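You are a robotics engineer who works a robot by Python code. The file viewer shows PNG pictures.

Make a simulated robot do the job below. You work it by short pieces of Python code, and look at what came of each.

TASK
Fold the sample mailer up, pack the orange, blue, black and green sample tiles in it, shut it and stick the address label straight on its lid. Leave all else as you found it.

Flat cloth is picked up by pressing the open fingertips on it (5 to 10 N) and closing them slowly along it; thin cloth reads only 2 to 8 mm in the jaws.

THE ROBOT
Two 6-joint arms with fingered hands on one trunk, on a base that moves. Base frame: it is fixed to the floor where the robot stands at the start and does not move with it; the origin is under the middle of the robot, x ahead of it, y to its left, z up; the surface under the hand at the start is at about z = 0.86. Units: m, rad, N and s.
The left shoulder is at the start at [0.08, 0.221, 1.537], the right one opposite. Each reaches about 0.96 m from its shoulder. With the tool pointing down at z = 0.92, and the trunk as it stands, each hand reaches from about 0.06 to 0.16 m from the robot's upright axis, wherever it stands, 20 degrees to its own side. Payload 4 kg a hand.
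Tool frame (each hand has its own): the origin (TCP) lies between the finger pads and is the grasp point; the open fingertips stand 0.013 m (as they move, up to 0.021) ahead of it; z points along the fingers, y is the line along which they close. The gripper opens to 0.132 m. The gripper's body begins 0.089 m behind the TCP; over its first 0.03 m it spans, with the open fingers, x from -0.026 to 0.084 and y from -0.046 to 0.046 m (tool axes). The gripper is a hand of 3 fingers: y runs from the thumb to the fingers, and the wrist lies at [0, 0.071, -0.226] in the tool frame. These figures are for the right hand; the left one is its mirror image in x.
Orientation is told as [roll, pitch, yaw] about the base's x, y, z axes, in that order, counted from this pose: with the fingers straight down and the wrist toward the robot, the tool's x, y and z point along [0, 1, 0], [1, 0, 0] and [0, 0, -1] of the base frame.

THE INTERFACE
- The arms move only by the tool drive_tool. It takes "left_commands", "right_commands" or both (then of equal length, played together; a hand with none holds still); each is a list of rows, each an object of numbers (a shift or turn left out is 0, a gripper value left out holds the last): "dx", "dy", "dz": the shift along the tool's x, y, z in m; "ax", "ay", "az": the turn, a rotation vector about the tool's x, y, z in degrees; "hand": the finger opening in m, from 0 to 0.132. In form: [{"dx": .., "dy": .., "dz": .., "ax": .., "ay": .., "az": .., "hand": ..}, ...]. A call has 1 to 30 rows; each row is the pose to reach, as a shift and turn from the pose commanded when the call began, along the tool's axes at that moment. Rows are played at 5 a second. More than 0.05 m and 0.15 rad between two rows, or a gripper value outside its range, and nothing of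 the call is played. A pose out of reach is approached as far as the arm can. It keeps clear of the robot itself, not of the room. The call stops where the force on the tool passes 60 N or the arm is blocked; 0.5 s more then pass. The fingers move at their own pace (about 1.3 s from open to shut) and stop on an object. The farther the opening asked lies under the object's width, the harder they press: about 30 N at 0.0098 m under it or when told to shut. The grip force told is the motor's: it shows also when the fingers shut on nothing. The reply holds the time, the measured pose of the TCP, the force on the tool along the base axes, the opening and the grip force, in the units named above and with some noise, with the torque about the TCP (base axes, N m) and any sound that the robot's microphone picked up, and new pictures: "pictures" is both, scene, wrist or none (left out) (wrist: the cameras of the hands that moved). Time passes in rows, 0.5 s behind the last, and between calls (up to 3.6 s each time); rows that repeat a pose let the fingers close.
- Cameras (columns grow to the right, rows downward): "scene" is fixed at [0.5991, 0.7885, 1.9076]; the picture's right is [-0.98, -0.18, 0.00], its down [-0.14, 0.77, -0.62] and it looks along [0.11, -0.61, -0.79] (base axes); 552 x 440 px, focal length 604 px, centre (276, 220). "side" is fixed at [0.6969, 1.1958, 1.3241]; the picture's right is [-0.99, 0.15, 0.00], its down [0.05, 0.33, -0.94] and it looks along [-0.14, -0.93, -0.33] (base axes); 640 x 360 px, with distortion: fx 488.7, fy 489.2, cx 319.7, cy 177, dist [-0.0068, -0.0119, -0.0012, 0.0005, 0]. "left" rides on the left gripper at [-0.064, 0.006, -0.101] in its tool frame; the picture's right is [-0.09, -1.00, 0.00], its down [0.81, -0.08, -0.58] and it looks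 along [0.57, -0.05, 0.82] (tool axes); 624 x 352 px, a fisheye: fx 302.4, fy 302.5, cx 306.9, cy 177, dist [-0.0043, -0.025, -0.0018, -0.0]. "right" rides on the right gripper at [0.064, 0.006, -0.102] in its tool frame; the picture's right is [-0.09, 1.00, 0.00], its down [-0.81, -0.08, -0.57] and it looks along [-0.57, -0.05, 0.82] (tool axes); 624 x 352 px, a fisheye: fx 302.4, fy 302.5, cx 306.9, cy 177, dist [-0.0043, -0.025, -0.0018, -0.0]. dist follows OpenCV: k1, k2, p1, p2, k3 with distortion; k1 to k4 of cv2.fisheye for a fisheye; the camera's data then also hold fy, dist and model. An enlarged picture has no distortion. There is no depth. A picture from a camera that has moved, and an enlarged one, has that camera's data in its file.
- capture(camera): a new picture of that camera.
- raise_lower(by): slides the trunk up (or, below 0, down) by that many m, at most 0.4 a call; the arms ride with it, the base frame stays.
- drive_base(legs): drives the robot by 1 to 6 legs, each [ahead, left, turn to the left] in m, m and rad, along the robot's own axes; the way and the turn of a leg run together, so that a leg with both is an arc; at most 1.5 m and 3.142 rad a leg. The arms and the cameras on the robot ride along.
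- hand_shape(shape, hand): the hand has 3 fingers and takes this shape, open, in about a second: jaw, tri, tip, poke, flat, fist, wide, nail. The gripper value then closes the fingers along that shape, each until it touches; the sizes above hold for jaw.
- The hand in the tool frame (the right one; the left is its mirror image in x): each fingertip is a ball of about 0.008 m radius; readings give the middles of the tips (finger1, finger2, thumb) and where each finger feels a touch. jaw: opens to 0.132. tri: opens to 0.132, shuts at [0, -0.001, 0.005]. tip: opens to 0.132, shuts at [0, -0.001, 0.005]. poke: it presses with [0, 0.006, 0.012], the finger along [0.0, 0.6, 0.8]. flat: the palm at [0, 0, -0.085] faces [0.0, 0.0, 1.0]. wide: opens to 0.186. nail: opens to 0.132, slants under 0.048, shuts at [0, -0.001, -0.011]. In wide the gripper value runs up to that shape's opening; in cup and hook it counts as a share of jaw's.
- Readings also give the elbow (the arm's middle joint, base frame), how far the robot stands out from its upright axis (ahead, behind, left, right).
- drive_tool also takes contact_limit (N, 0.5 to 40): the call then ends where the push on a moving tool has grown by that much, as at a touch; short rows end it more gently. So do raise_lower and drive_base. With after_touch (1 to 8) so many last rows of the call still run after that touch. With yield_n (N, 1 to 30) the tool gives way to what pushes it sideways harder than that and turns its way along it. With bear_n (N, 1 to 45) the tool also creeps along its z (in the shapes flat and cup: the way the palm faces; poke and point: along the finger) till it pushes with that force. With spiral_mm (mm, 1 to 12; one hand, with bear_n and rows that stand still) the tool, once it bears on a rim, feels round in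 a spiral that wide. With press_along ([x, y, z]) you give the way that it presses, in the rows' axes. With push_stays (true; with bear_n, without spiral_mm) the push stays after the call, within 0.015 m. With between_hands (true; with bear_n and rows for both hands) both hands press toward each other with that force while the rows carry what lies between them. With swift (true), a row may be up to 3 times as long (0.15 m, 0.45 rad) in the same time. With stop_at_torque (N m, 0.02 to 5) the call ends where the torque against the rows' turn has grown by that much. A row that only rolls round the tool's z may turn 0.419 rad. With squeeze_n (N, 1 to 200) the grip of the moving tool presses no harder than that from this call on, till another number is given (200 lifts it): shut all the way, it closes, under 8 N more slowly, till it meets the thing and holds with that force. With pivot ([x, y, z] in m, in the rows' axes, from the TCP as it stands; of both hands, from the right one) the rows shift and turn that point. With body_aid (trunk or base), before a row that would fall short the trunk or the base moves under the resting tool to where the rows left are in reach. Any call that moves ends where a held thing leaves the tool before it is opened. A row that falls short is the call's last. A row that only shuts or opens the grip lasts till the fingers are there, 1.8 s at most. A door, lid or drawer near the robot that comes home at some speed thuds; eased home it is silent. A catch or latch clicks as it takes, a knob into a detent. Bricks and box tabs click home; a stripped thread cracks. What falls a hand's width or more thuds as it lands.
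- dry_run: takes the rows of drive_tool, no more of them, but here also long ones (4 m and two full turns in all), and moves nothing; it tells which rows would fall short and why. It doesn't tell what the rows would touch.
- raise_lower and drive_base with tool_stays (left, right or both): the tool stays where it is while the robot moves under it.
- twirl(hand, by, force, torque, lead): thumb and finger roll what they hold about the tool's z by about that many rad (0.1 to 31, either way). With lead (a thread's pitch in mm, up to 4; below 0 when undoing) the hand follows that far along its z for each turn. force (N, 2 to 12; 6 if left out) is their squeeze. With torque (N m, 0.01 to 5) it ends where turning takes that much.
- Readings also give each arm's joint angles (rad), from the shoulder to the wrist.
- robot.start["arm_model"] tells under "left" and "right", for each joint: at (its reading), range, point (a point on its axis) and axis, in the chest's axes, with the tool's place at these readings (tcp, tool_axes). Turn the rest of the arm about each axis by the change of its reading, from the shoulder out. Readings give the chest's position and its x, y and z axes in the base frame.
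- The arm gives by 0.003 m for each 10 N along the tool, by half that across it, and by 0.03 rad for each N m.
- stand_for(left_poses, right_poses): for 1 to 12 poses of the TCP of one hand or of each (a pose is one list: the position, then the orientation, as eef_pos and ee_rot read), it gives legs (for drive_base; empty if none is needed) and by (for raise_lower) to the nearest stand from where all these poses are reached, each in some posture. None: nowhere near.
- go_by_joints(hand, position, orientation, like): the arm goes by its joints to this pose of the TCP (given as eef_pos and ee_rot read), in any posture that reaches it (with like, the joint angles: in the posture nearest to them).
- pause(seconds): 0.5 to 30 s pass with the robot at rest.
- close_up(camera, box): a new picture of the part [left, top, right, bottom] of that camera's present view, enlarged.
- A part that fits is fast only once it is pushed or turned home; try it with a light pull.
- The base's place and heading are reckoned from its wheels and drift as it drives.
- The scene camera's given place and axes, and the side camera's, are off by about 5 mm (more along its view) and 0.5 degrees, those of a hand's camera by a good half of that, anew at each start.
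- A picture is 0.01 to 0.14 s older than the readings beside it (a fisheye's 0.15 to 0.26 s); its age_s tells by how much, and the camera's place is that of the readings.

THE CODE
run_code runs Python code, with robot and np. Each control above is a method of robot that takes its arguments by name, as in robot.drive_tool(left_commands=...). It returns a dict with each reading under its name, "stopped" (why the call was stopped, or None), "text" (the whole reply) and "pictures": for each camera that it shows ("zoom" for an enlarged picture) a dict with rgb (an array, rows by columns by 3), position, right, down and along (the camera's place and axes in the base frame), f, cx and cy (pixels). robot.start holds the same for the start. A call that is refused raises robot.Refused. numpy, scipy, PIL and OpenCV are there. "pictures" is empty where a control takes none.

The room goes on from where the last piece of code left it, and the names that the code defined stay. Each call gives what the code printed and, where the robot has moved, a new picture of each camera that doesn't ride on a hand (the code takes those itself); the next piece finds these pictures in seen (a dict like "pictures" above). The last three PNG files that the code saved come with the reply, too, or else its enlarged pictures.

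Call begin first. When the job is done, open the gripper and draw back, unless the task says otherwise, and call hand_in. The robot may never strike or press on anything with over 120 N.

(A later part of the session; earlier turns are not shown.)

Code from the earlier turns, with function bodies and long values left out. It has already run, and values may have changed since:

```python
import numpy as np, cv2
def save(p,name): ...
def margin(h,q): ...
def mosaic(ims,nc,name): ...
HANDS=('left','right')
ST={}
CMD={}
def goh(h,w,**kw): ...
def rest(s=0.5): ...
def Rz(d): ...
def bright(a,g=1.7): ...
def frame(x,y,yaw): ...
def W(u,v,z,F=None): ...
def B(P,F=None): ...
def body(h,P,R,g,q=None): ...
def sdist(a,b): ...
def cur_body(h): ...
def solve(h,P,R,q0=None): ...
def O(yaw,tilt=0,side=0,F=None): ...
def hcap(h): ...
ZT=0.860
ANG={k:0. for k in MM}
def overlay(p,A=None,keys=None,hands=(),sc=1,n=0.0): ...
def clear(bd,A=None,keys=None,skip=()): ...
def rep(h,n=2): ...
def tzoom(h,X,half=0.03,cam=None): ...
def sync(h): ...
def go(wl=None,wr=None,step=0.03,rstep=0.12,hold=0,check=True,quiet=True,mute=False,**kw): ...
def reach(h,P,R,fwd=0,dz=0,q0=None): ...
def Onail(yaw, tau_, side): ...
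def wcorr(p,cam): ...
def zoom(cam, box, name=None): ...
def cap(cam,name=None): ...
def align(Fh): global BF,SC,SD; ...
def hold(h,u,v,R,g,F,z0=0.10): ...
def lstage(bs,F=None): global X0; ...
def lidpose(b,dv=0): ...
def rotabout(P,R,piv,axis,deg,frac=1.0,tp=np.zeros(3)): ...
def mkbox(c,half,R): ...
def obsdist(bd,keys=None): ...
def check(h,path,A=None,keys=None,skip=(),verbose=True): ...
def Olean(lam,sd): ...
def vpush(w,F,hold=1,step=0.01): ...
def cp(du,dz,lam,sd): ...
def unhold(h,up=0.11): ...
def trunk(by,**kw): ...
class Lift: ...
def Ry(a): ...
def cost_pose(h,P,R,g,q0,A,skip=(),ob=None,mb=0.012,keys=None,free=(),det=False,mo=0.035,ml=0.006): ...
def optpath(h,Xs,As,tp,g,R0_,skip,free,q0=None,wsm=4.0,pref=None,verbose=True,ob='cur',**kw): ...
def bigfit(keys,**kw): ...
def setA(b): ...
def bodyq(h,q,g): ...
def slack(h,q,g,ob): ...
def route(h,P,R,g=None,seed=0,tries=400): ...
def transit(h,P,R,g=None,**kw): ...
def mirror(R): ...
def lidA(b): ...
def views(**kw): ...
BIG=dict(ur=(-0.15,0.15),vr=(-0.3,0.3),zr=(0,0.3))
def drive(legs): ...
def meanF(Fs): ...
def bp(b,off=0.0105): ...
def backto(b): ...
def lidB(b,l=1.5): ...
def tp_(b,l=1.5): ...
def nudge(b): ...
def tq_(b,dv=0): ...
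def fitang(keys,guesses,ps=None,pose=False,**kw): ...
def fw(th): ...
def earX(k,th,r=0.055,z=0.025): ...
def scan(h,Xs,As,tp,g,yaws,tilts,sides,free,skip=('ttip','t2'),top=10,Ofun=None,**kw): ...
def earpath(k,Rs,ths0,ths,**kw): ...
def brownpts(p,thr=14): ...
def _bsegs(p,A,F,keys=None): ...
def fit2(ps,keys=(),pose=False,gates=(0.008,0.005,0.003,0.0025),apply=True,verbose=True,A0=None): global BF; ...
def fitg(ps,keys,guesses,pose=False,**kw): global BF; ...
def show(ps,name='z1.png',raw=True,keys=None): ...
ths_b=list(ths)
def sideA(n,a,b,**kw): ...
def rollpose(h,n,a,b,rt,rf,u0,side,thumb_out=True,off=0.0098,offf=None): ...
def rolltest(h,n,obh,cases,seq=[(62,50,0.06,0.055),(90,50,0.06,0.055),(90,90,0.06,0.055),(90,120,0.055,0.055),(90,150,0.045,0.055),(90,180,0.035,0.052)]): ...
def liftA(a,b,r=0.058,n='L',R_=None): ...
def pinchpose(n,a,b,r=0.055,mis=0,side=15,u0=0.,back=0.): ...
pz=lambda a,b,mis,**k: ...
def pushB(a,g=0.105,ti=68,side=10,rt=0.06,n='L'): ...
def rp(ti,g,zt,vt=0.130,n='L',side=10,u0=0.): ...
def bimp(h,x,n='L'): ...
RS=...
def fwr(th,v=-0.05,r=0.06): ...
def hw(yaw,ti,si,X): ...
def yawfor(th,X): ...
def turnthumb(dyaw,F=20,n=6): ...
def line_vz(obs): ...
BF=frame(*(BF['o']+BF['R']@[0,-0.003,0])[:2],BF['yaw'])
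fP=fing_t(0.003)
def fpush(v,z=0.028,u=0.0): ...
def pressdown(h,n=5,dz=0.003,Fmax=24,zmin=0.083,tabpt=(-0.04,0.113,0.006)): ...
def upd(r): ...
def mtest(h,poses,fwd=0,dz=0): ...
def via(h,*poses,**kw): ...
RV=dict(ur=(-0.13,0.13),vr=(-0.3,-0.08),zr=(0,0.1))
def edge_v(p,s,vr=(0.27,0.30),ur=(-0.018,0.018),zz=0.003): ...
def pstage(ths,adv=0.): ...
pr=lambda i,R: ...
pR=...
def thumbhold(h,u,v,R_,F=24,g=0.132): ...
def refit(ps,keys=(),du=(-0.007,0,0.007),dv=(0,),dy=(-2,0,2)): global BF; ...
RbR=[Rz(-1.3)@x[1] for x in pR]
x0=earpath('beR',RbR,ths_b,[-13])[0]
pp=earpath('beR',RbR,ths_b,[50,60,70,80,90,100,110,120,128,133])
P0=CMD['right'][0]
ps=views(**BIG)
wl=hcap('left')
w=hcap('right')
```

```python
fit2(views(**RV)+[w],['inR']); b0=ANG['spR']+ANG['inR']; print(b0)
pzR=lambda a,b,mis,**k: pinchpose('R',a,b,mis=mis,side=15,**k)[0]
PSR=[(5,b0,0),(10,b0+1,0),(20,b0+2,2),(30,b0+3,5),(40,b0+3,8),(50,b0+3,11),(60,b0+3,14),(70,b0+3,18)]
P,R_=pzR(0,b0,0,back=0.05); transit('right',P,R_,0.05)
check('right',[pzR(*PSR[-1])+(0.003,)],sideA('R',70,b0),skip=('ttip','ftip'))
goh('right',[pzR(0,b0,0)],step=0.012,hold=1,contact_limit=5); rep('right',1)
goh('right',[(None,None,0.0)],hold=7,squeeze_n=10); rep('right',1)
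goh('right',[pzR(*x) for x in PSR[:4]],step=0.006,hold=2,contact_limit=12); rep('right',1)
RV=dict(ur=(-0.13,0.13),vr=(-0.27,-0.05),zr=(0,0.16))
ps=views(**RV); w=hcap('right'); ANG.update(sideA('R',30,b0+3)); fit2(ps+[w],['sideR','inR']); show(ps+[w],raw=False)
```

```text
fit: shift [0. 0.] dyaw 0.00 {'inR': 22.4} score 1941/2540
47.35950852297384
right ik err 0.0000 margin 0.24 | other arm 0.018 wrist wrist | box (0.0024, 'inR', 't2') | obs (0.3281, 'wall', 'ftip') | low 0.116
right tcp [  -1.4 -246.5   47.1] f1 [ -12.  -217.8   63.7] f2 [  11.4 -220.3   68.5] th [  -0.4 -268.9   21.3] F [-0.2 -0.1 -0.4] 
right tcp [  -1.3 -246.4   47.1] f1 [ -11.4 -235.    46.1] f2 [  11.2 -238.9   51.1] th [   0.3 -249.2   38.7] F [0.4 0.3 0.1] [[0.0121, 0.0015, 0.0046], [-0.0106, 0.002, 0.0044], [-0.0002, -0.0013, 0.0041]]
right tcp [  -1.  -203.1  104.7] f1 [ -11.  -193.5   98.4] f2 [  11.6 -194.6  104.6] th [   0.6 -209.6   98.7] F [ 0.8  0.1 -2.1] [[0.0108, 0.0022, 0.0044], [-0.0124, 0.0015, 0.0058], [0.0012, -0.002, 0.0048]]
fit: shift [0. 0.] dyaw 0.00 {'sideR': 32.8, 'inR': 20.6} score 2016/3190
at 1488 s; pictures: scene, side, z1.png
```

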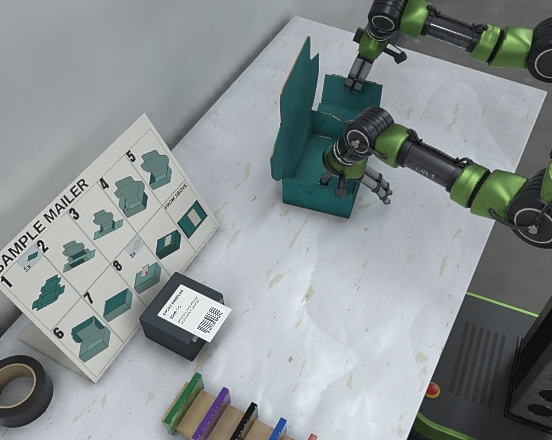

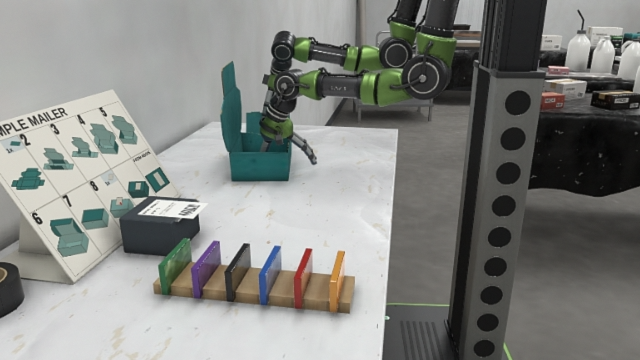

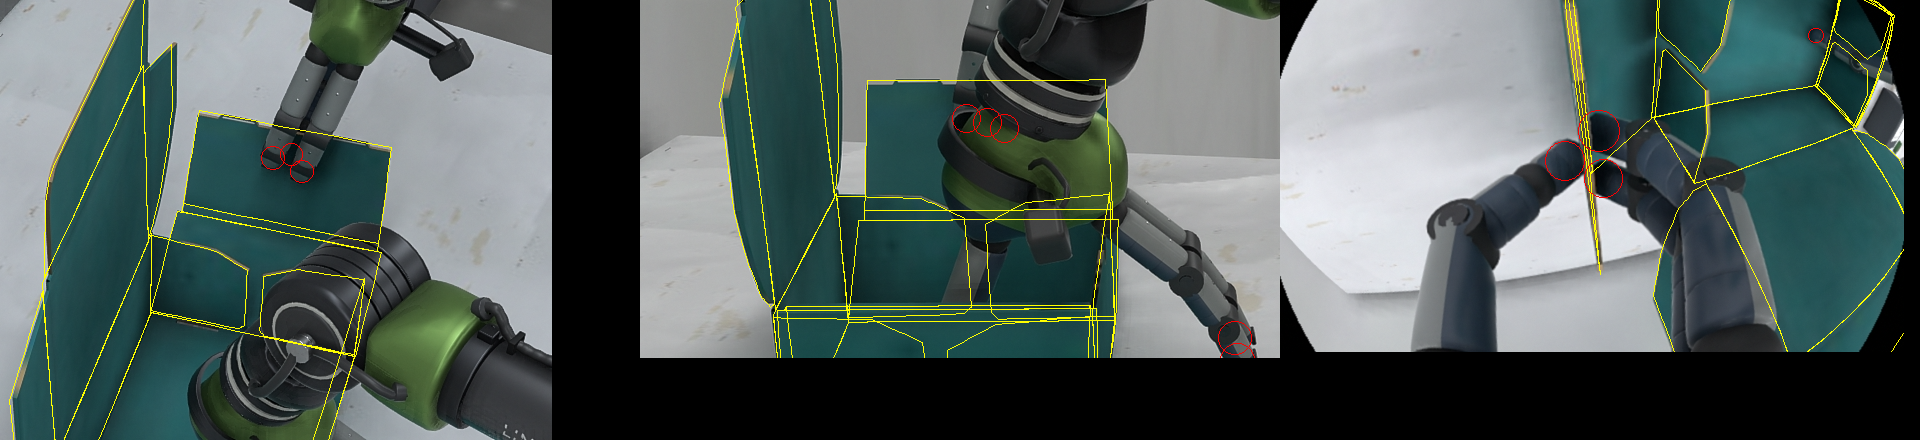

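```python
PS2=[(40,48,8),(50,47,12),(58,46,16),(65,46,20)]
check('right',[pzR(*PS2[-1])+(0.003,)],sideA('R',65,46),skip=('ttip','ftip'))
goh('right',[pzR(*x) for x in PS2],step=0.006,hold=2,contact_limit=12); rep('right',1)
goh('right',[pzR(*x) for x in [(58,46,16),(50,47,12),(42,47,9)]],step=0.008,hold=2)
goh('right',[(None,None,0.05)],hold=3); rest()
P,R_,_=CMD['right']; goh('right',[(P-R_[:,2]*0.045,)]); goh('right',[(P+BF['R']@[-0.03,-0.09,0.06],O(90,35,-15),0.105)]); rest()
ps=views(**RV)+views(**BIG); w=hcap('right'); ANG.update(sideA('R',40,47)); fitg(ps+[w],['sideR','inR'],[(39,23),(36,25),(42,21),(39,29)],pose=True); show([ps[0],ps[1],w],raw=False)
a0=ANG['sideR']; b0=ANG['spR']+ANG['inR']; obl=cur_body('left'); q=None
for a,g_,ti in ((a0-7,0.125,75),(a0,0.125,75),(60,0.12,71),(90,0.105,68)):
    P,R_,g_=pushB(a,g_,ti,n='R'); q=solve('right',P,R_,q); bd=body('right',P,R_,g_,q); A=sideA('R',max(a,a0),b0)
    print(round(a),np.round(B(P),3),'m %.2f'%margin('right',q),clear(bd,A,skip=('ttip',))[:2],'%.3f'%sdist(bd,obl)[0],'low %.3f'%((bd[0][:,2]-bd[1]).min()-ZT))
q=None
for r_ in RS[2:]:
    x=rp(*r_,n='R'); q=solve('right',x[0],x[1],q); bd=body('right',*x,q); print(r_,'m %.2f'%margin('right',q),'%.3f'%sdist(bd,obl)[0])
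```

```text
right ik err 0.0000 margin 0.30 | other arm 0.076 wrist wrist | box (0.0019, 'inR', 'f2') | obs (0.3253, 'wall', 'ftip') | low 0.119
right tcp [  -0.7 -135.4  135.5] f1 [ -11.4 -128.3  126.9] f2 [  12.1 -126.1  133.3] th [   0.6 -142.2  131.4] F [-0.4 -1.   0.6] [[0.0107, 0.0019, 0.0034], [-0.0115, 0.0032, 0.0038], [-0.0001, -0.0023, 0.0071]]
fit: shift [-0.1 -1.4] dyaw -0.08 {'sideR': 38.7, 'inR': 23.8} scores [2404, 2405, 2210, 2210]
32 [-0.012 -0.162  0.094] m 0.56 [(0.0091, 'sideR', 't2'), (0.0125, 'spR', 't2')] 0.197 low 0.017
39 [-0.012 -0.158  0.1  ] m 0.54 [(0.0018, 'sideR', 't2'), (0.0052, 'spR', 't2')] 0.195 low 0.024
60 [-0.012 -0.14   0.114] m 0.51 [(0.0043, 'sideR', 't2'), (0.0105, 'spR', 't2')] 0.174 low 0.040
90 [-0.01  -0.11   0.119] m 0.51 [(0.0071, 'sideR', 't2'), (0.0086, 'feR', 't2')] 0.144 low 0.053
(58, 0.058, 0.06) m 0.54 0.146
(48, 0.058, 0.06) m 0.52 0.137
(38, 0.058, 0.06) m 0.49 0.128
(28, 0.058, 0.058) m 0.47 0.118
(20, 0.055, 0.052) m 0.46 0.107
(12, 0.052, 0.044) m 0.45 0.072
(6, 0.052, 0.036) m 0.45 0.046
(5, 0.04, 0.034) m 0.45 0.048
(5, 0.028, 0.032) m 0.47 0.054
(5, 0.016, 0.03) m 0.48 0.060
(5, 0.008, 0.03) m 0.48 0.064
at 1501 s; pictures: scene, side, z1.png
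```

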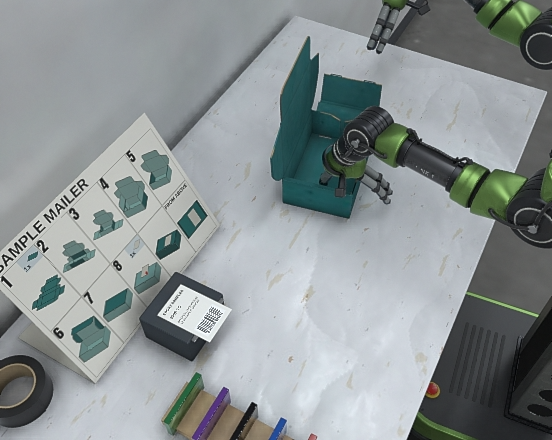

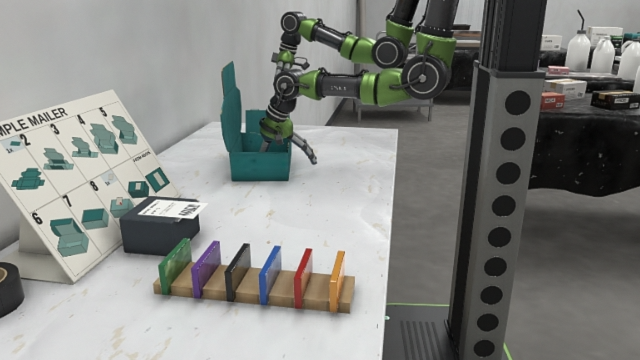

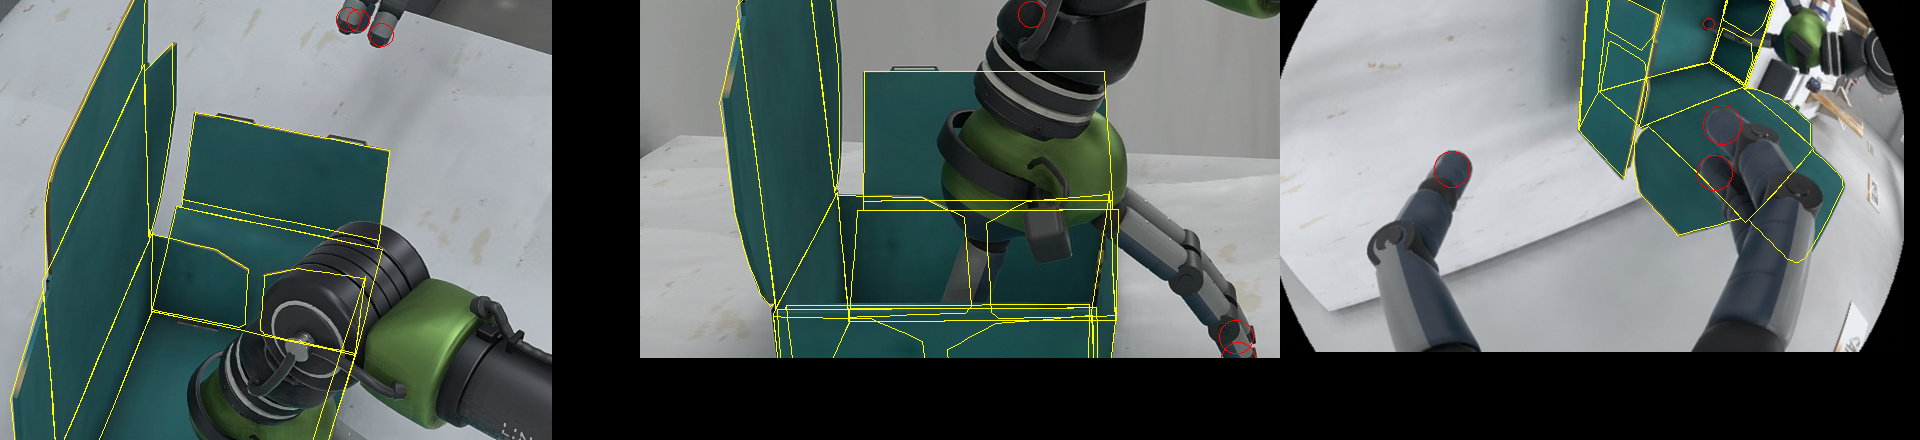

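```python
pB=lambda a,g_,ti: pushB(a,g_,ti,n='R')
x=pB(a0-7,0.125,75); pre=(x[0]+BF['R']@[0,-0.055,0.0],x[1],x[2]); transit('right',*pre)
goh('right',[x,pB(a0,0.125,75),pB(50,0.125,73),pB(60,0.12,71),pB(70,0.112,69),pB(80,0.105,68)],step=0.008,hold=2,contact_limit=8); rep('right',1)
for a in (85,88,90,92,94):
    r=goh('right',[pB(a,0.105,68)],step=0.002,hold=2,contact_limit=4); print(a,end=' '); P,T,F=rep('right',2)
    if r['stopped'] or (F@BF['R'])[1]<-2.8: break
vstop=-B(T[2])[1]; print(vstop)
ps=views(**RV); w=hcap('right'); ANG.update(sideA('R',89,b0)); fit2(ps+[w],['sideR','inR','back']); show(ps+[w],raw=False)
```

```text
right tcp [ -11.3 -120.8  116.9] f1 [-32.2 -90.1 169.4] f2 [ -9.6 -91.2 173.7] th [  -0.4 -140.7   55.2] F [-0.3 -1.4 -0.9] [None, None, [0.0002, -0.0616, 0.0116]]
85 right tcp [ -10.9 -116.2  117.6] f1 [-32.9 -88.8 169.3] f2 [ -7.7 -89.3 172.5] th [   0.2 -138.1   57.1] F [-0.  -1.1 -0.2] [None, None, [-0.0002, -0.0593, 0.0102]]
88 right tcp [  -9.7 -114.1  118.8] f1 [-31.8 -86.8 170.5] f2 [ -6.6 -87.2 173.7] th [   1.  -133.    61.4] F [ 0.2 -1.3 -1. ] [None, None, [0.0003, -0.0582, 0.0116]]
90 right tcp [ -11.7 -111.7  120.1] f1 [-33.8 -84.2 171.7] f2 [ -8.6 -84.6 175. ] th [  -1.2 -130.7   62.4] F [ 0.  -2.1  0.6] [None, None, [0.0001, -0.0592, 0.0113]]
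92 right tcp [  -9.6 -109.5  119.5] f1 [-31.7 -81.9 171.1] f2 [ -6.4 -82.3 174.3] th [   0.6 -128.8   61.2] F [-1.1 -3.2  0.4] [None, None, [0.0009, -0.059, 0.0109]]
0.12877708652465017
fit: shift [0. 0.] dyaw 0.00 {'sideR': 89.8, 'inR': 23.4, 'back': 87.9} score 1916/2717
at 1520 s; pictures: scene, side, z1.png
```

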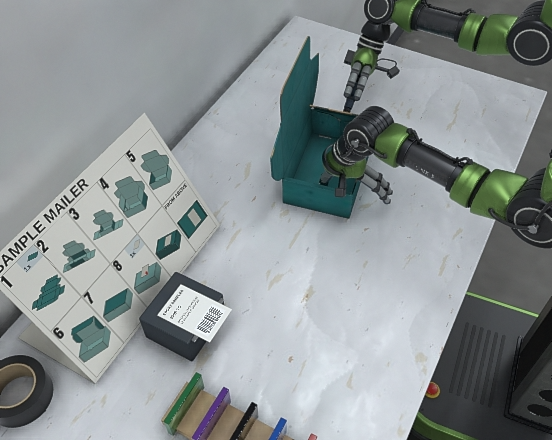

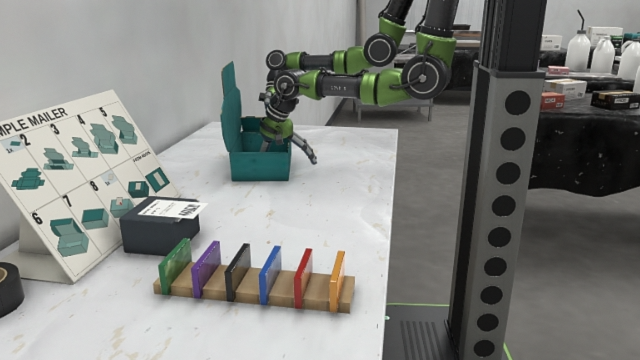

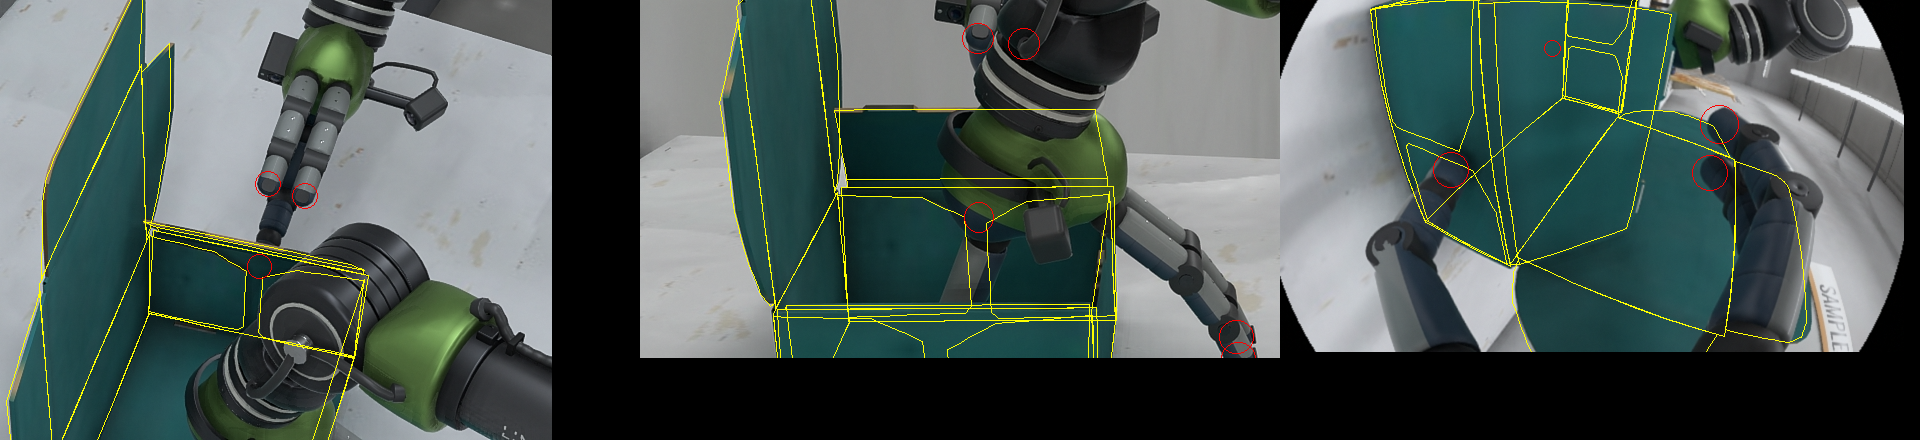

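```python
rR=lambda *a,**k: rp(*a,n='R',**dict(dict(vt=0.129),**k))
goh('right',[rR(*r_) for r_ in RS[:3]],step=0.02,hold=3,contact_limit=12,squeeze_n=15); rep('right',1)
goh('right',[rR(*r_) for r_ in RS[3:6]],step=0.006,rstep=0.06,hold=3,contact_limit=12); rep('right',1)
for r_ in [(20,0.058,0.054),(13,0.054,0.046),(7,0.050,0.038)]:
    r=goh('right',[rR(*r_)],step=0.004,rstep=0.05,hold=3,contact_limit=12); print(r_,ST['right_grip_force'],end=' '); P,T,F=rep('right',1)
    if r['stopped'] or F[2]>6: break
ps=views(**RV); w=hcap('right'); ANG.update(sideA('R',89,137)); show(ps+[w],raw=False); save(w,'z2.png')
```

```text
right tcp [  -0.8 -114.8   93.7] f1 [-11.9 -90.9 118.2] f2 [ 11.9 -96.  118. ] th [   0.4 -130.9   61.3] F [-0.  -3.6  0.2] [None, None, [0.0018, -0.0346, 0.0111]]
right tcp [ -1.5 -98.8  79.8] f1 [-12.6 -65.4  88. ] f2 [ 11.7 -69.3  92.8] th [  -0.7 -129.2   58.9] F [ 0.9 -3.7  3. ] [[0.0167, 0.0349, 0.0144], None, [0.001, -0.0304, 0.007]]
(20, 0.058, 0.054) 0.7 right tcp [  0.1 -96.4  71.5] f1 [-10.8 -60.6  77.4] f2 [ 13.2 -65.3  80.3] th [   1.2 -129.4   55.1] F [-0.2 -2.9  3.4] [[0.0164, 0.0354, 0.0137], None, [-0.0003, -0.0305, 0.0055]]
(13, 0.054, 0.046) 0.8 right tcp [ -0.7 -96.1  59.9] f1 [-11.3 -60.5  60.8] f2 [ 11.8 -65.8  63.5] th [   0.2 -130.8   47.6] F [-0.3 -2.1  2.3] [[0.0135, 0.0291, 0.01], [-0.011, 0.0268, 0.0113], [-0.0001, -0.0299, 0.0056]]
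(7, 0.05, 0.038) 0.6 right tcp [  0.2 -96.2  46.3] f1 [-10.5 -63.6  43.8] f2 [ 13.5 -67.   47. ] th [   0.5 -130.6   38.5] F [-0.  -1.4  2. ] [[0.012, 0.0261, 0.0088], [-0.0107, 0.0228, 0.0103], [-0.0005, -0.0279, 0.0052]]
at 1534 s; pictures: scene, side, z1.png, z2.png
```

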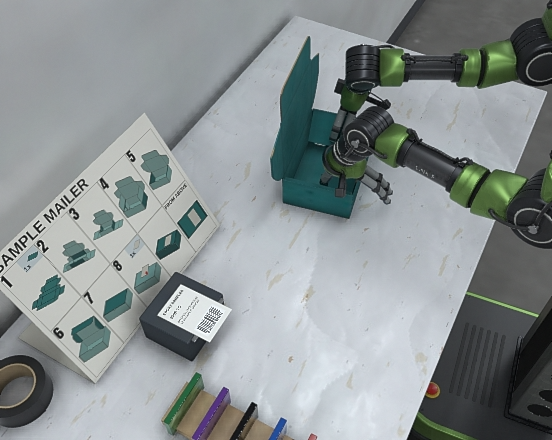

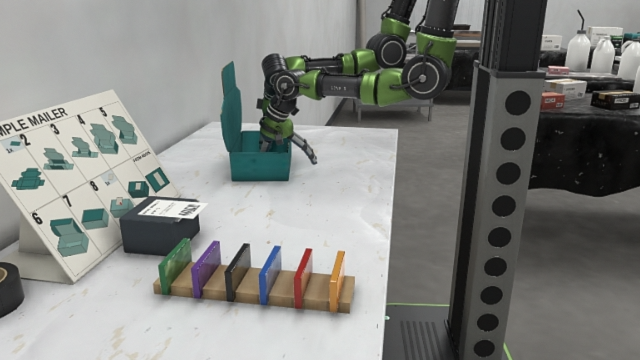

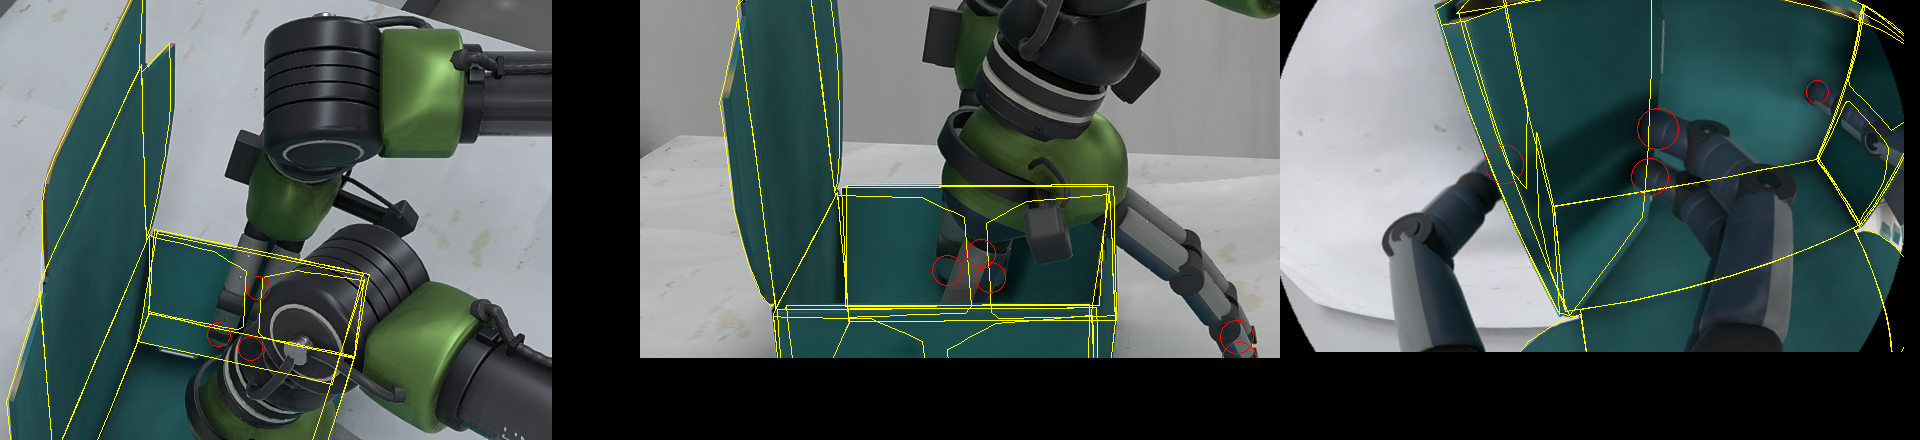

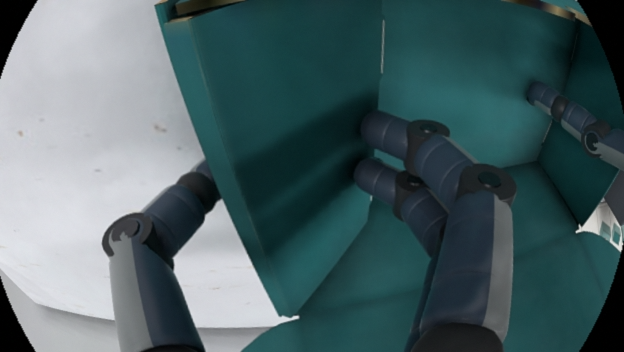

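```python
for r_ in [(6,0.041,0.035),(5,0.032,0.032),(4,0.024,0.030),(3,0.016,0.029),(2,0.009,0.029)]:
    r=goh('right',[rR(*r_,vt=0.1295)],step=0.02,rstep=0.05,hold=4,contact_limit=14); print(r_,ST['right_finger_gap'],ST['right_grip_force'],end=' '); rep('right',1)
    if r['stopped'] or ST['right_finger_gap']>r_[1]+0.005: break
z1=tzoom('left',W(-0.039,-0.112,0.004),0.03); z2=tzoom('left',W(0.0,-0.112,0.04),0.09); z3=tzoom('right',W(-0.05,-0.10,0.02),0.05)
mosaic([bright(z1['rgb'],2),bright(z2['rgb'],2),bright(z3['rgb'])],3,'z1.png')
```

```text
(6, 0.041, 0.035) 0.04 0.1 right tcp [  -1.8 -100.2   42.5] f1 [-12.7 -72.1  38.6] f2 [ 11.1 -73.7  42. ] th [  -0.5 -131.4   35.8] F [-0.1 -1.2  2.1] [[0.0121, 0.0209, 0.0089], [-0.0108, 0.0186, 0.009], [0.0006, -0.0236, 0.0053]]
(5, 0.032, 0.032) 0.0312 1.3 right tcp [  -0.2 -104.7   37.9] f1 [-11.1 -80.1  32.6] f2 [ 12.5 -83.8  36.8] th [  -0.4 -131.1   32.2] F [-0.5 -0.7  1.1] [None, [-0.0108, 0.0148, 0.0076], [0.0001, -0.0193, 0.0038]]
(4, 0.024, 0.03) 0.0249 1.8 right tcp [  -0.7 -109.2   36. ] f1 [-11.5 -90.6  30.3] f2 [ 12.  -91.7  33.9] th [   0.3 -131.2   30.9] F [-0.5 -1.1  1.5] [[0.0116, 0.0112, 0.0061], [-0.0109, 0.0096, 0.007], [-0.0004, -0.0146, 0.0043]]
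(3, 0.016, 0.029) 0.0175 3.7 right tcp [   0.2 -113.6   33.7] f1 [ -10.1 -100.6   28.5] f2 [  13.6 -102.5   32.2] th [   0.9 -130.    30.1] F [ 0.1 -1.4  1.2] [None, [-0.0117, 0.0035, 0.0049], [0.0, -0.0087, 0.0035]]
(2, 0.009, 0.029) 0.0124 10.0 right tcp [  -0.8 -116.5   33.3] f1 [ -11.8 -107.7   29. ] f2 [  11.8 -107.5   31.8] th [  -0.3 -129.8   30.7] F [-0.1 -0.8  1.2] [[0.0124, 0.0022, 0.0032], [-0.0125, 0.003, 0.0041], [0.0001, -0.0062, 0.0027]]
at 1545 s; pictures: scene, side, z1.png
```

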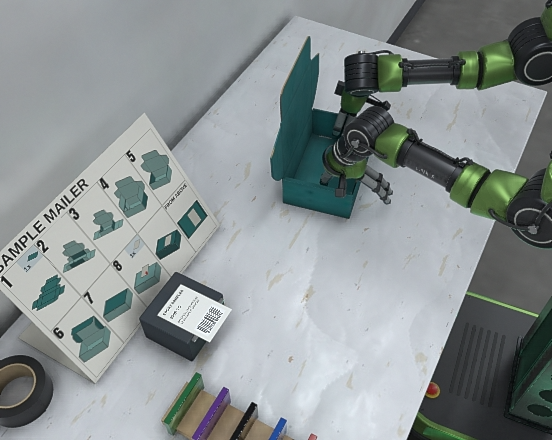

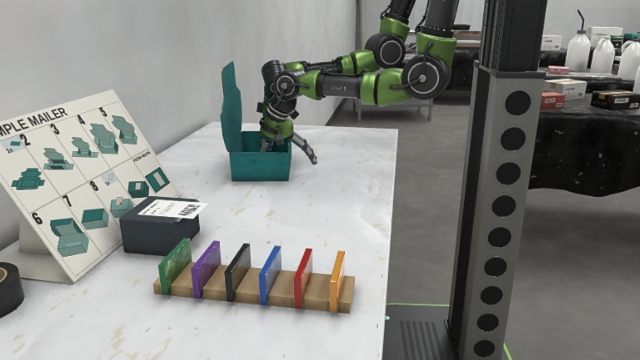

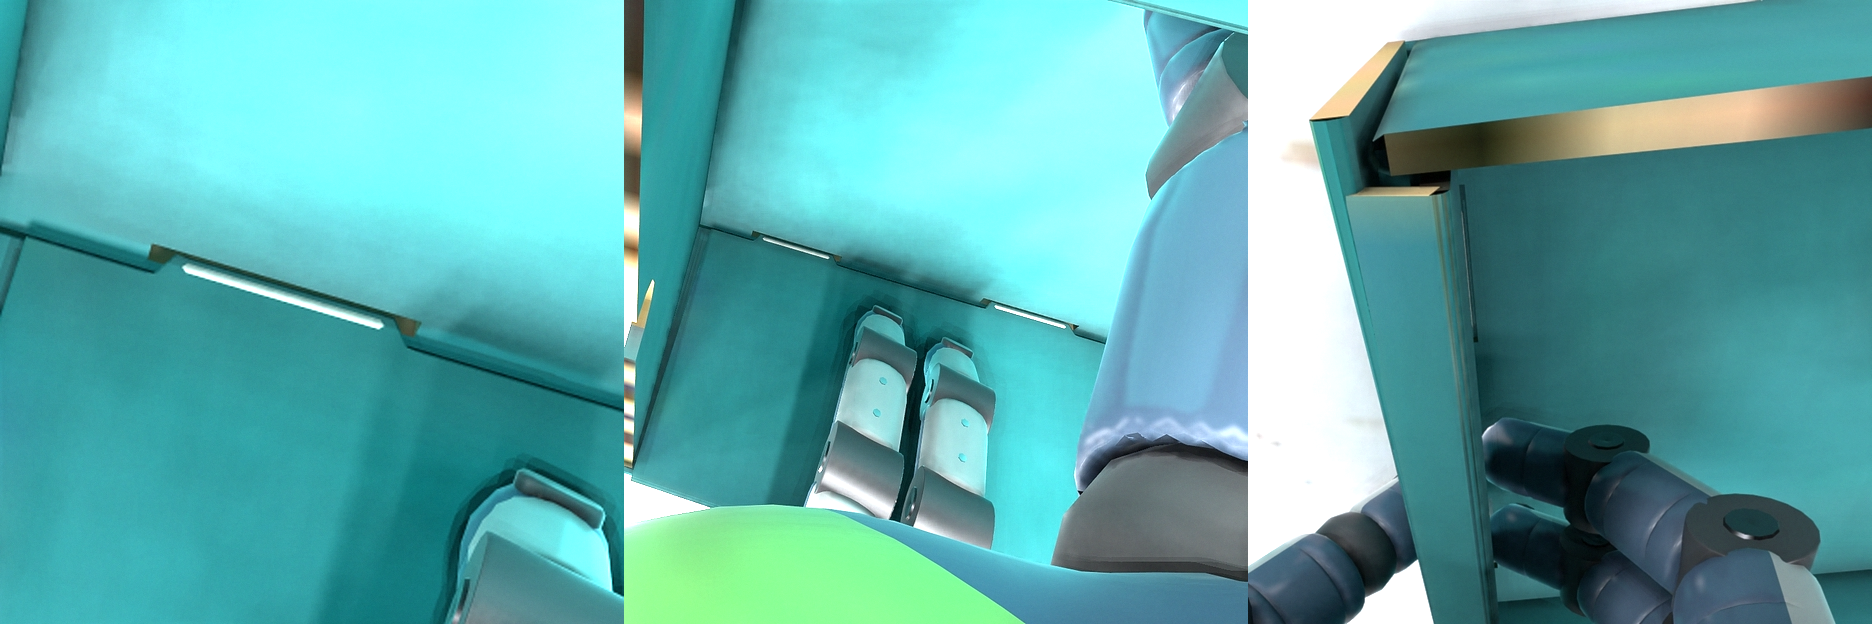

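```python
ims=[]
for r_ in [(2,0.018,0.029),(3,0.03,0.030),(5,0.045,0.032)]:
    goh('right',[rR(*r_,vt=0.1295)],step=0.02,hold=3,squeeze_n=200); ims.append(bright(tzoom('left',W(0.0,-0.11,0.03),0.08)['rgb']))
pp=[rR(6,0.055,0.034,vt=0.130),rR(15,0.055,0.042,vt=0.130),rR(30,0.055,0.05,vt=0.1305),rR(45,0.05,0.056,vt=0.131,side=6),rR(60,0.044,0.056,vt=0.1315,side=2),rR(75,0.036,0.057,vt=0.1315,side=0)]
goh('right',pp,step=0.006,rstep=0.06,hold=3,contact_limit=10); rep('right',1)
unhold('left',0.10); rep('right',1)
RP=O(-90,50,3)
def fpush(v,z=0.030,u=0.0): return (W(u,v,z)-RP@fP,RP,0.003)
check('left',[fpush(-0.06),fpush(-0.103)],dict(ANG,spR=90,inR=90,sideR=90),skip=('ftip',))
x=fpush(-0.045); transit('left',x[0]+[0,0,0.09],RP,0.003); goh('left',[x],hold=1,contact_limit=5); rest(); rep('left',1); sync('right')
w=hcap('left'); wr=hcap('right'); ANG.update(sideA('R',88,148)); refit(views(**BIG)+[w,wr],['front','back'],du=(-0.003,0.003),dv=(-0.003,0.003),dy=(0,))
mosaic(ims+[overlay(w,hands=HANDS),overlay(wr,hands=HANDS)],3,'z1.png')
```

```text
right tcp [  -0.1 -128.1   85.5] f1 [ -12.6 -115.7  109.6] f2 [  11.8 -115.5  108.6] th [  -0.3 -131.7   58.4] F [ 0.4 -1.3 -0.7] [None, None, [-0.0028, -0.0293, 0.014]]
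right tcp [   1.5 -128.8   83.7] f1 [ -10.9 -116.3  107.8] f2 [  13.5 -116.2  106.8] th [   1.7 -131.5   56.6] F [ 0.2 -0.3  0.1] [None, None, [0.005, -0.0283, 0.0144]]
left ik err 0.0000 margin 0.75 | other arm 0.015 f2 ttip | box (-0.0012, 'front', 'cam') | obs (0.243, 'board', 'palm') | low 0.008
left tcp [ -0.7 -37.7  26.6] f1 [-12.5 -47.2  30.3] f2 [ 10.6 -48.5  31.9] th [ -0.5 -34.7  15.4] F [0.4 1.3 0.4] [None, [0.0119, 0.0236, 0.0028], None]
refit: shift [-4.   4.2] dyaw 0.83 {'front': 88.5, 'back': 88.1} 1277 [1219, 1094, 781, 738]
at 1571 s; pictures: scene, side, z1.png
```

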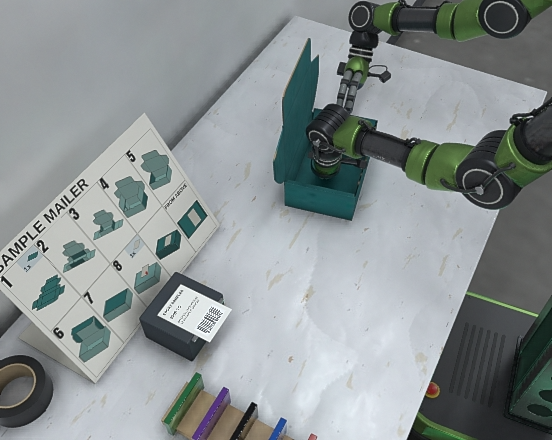

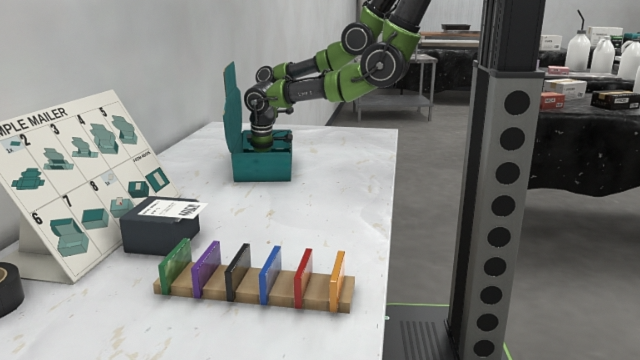

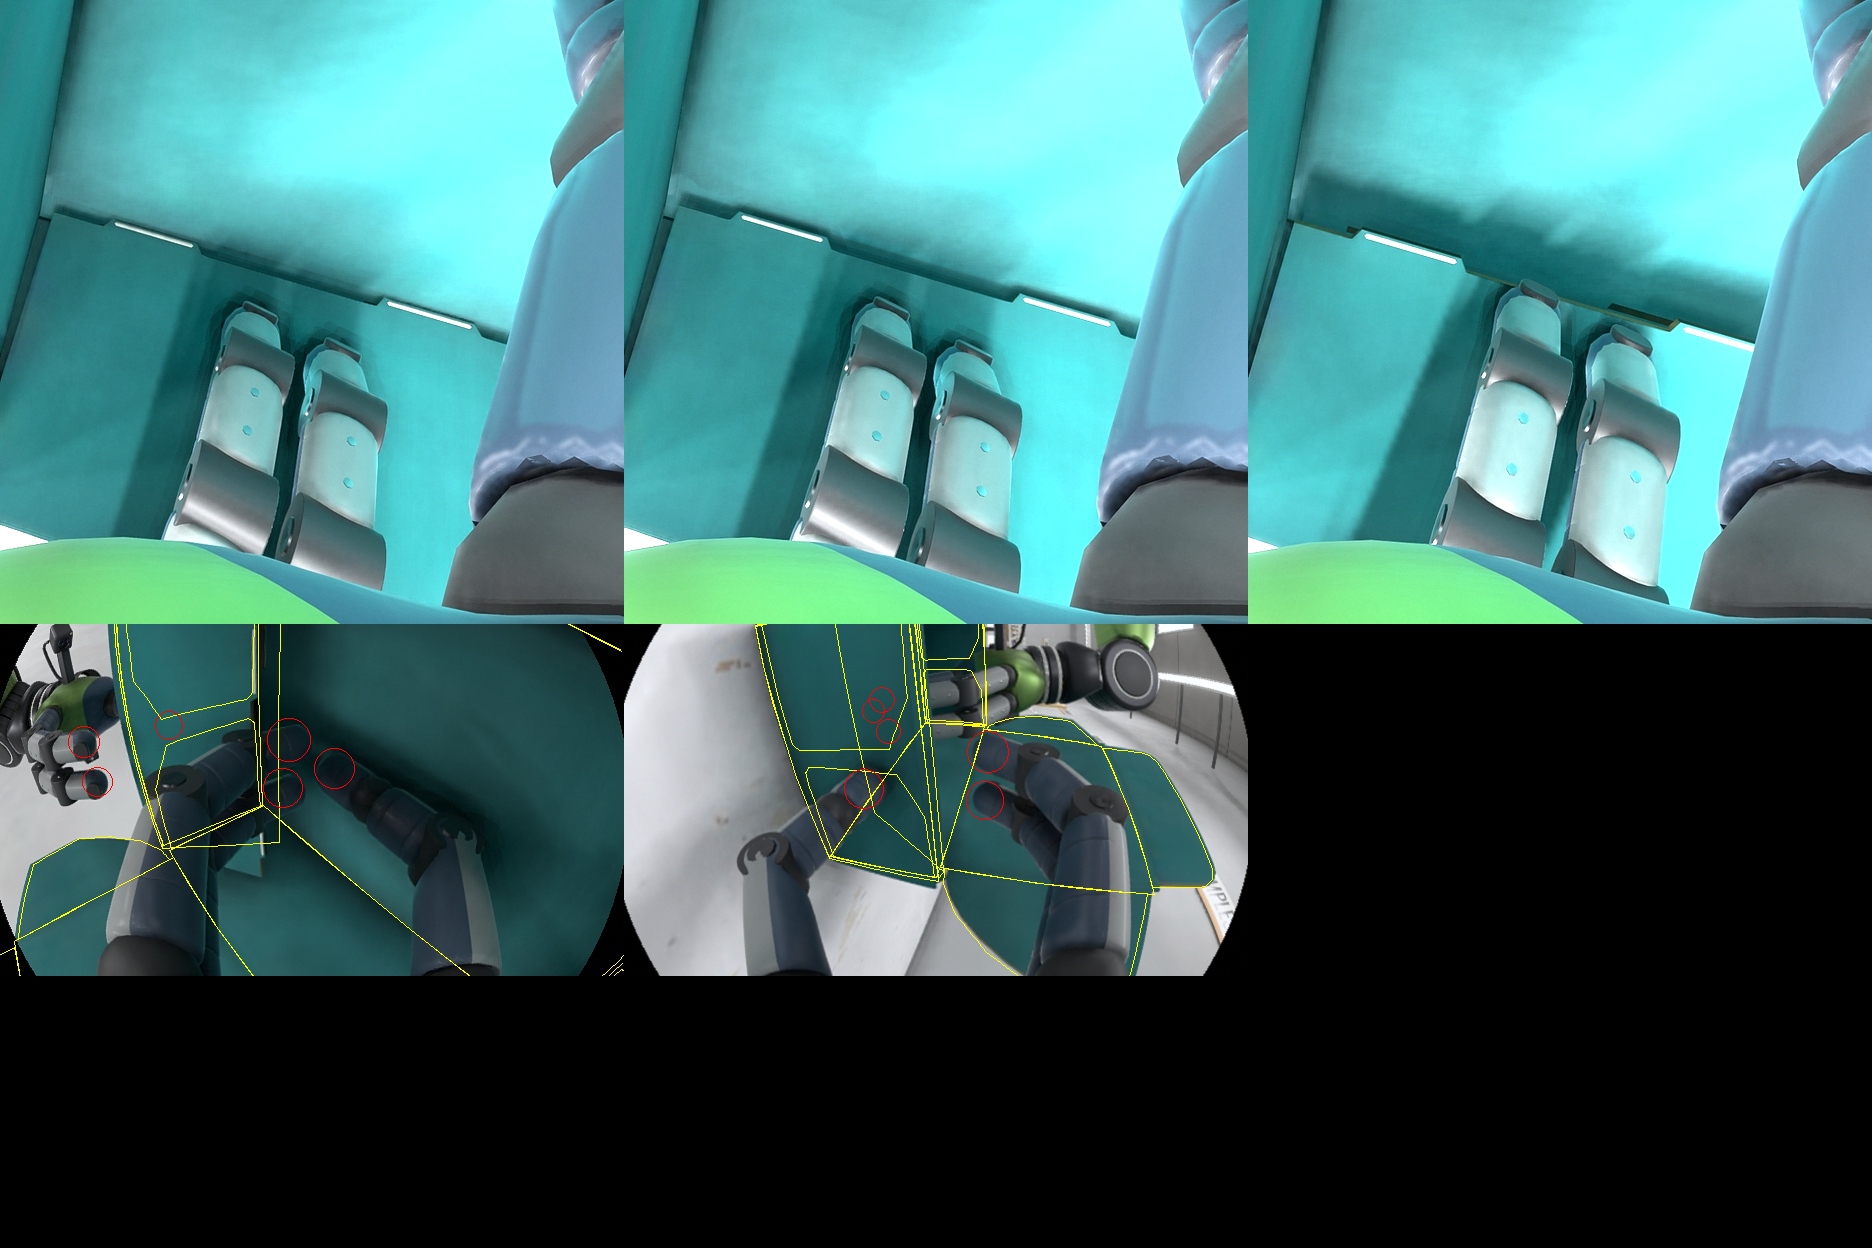

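```python
goh('left',[fpush(-0.045,0.034,0.005),fpush(-0.055,0.055,0.005)],step=0.006,hold=1); rep('left',1)
go([fpush(-0.066,0.052,0.005),fpush(-0.076,0.044,0.005),fpush(-0.086,0.036,0.005),fpush(-0.093,0.032,0.005)],[rR(75,0.036,0.057,vt=0.133,side=0),rR(75,0.036,0.057,vt=0.1318,side=0)],step=0.003,hold=2,contact_limit=8); rep('left',1); rep('right',1)
ims=[]
for v in (0.098,0.101,0.104):
    r=goh('left',[fpush(-v,0.031,0.005)],step=0.0015,hold=2,contact_limit=8); print(v,end=' '); P,T,F=rep('left',2); rep('right',1)
    z1=tzoom('left',W(-0.04,-0.11,0.006),0.025); ims.append(bright(z1['rgb'],2.2))
    if r['stopped'] or (F@BF['R'])[1]>4: break
mosaic(ims,3,'z1.png')
```

```text
left tcp [  4.3 -43.5  51.7] f1 [ -7.6 -52.8  55.4] f2 [ 15.5 -53.2  55.9] th [  4.5 -40.4  40.5] F [ 0.2  4.6 -0.9] [[-0.0158, 0.0097, 0.013], [0.0074, 0.0087, 0.0136], None]
left tcp [  5.7 -83.6  28.3] f1 [ -6.3 -92.9  32. ] f2 [ 17.2 -93.3  33.8] th [  5.9 -80.5  17.1] F [-0.1  0.3  0.6] [[-0.0119, 0.013, 0.0124], None, None]
right tcp [  -0.4 -127.9   84.5] f1 [ -12.7 -115.5  108.7] f2 [  11.7 -115.4  107.6] th [  -0.7 -130.7   57.3] F [ 0.5 -1.2 -0.2] [None, None, [-0.0044, -0.0303, 0.0151]]
0.098 left tcp [  2.8 -88.9  27.6] f1 [ -9.9 -99.5  29.6] f2 [ 14.6 -99.4  31.1] th [  3.  -85.9  16.4] F [-0.3  1.5  0.6] [[-0.0117, 0.0143, 0.0118], None, None]
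right tcp [  -0.4 -127.8   84.6] f1 [ -12.7 -115.4  108.8] f2 [  11.7 -115.3  107.7] th [  -0.7 -130.6   57.4] F [ 0.4 -0.8 -0.3] [None, None, [-0.0035, -0.0302, 0.0147]]
0.101 left tcp [  5.3 -90.4  26.7] f1 [ -7.1 -99.6  29. ] f2 [  17.5 -100.2   30.9] th [  5.5 -87.4  15.5] F [-0.2  1.   0.2] [[-0.0108, 0.0134, 0.0117], [0.0124, 0.0145, 0.0123], None]
right tcp [   0.4 -128.3   84.3] f1 [ -11.9 -116.   108.5] f2 [  12.5 -115.8  107.4] th [   0.1 -132.1   58.5] F [-0.  -0.9 -0.3] [None, None, [-0.0048, -0.0279, 0.0152]]
0.104 left tcp [  5.1 -94.8  27.3] f1 [  -7.3 -104.5   30.7] f2 [  17.3 -104.6   31.6] th [  5.3 -91.7  16.1] F [-0.1  2.2 -0.7] [[-0.0117, 0.0319, -0.0026], [0.0118, 0.0311, -0.0035], None]
right tcp [  -1.1 -129.9   84.1] f1 [ -13.4 -117.5  108.2] f2 [  11.  -117.4  107.2] th [  -0.5 -133.2   56.9] F [-0.  -3.1  1.3] [None, None, [-0.0027, -0.0294, 0.0152]]
at 1588 s; pictures: scene, side, z1.png
```

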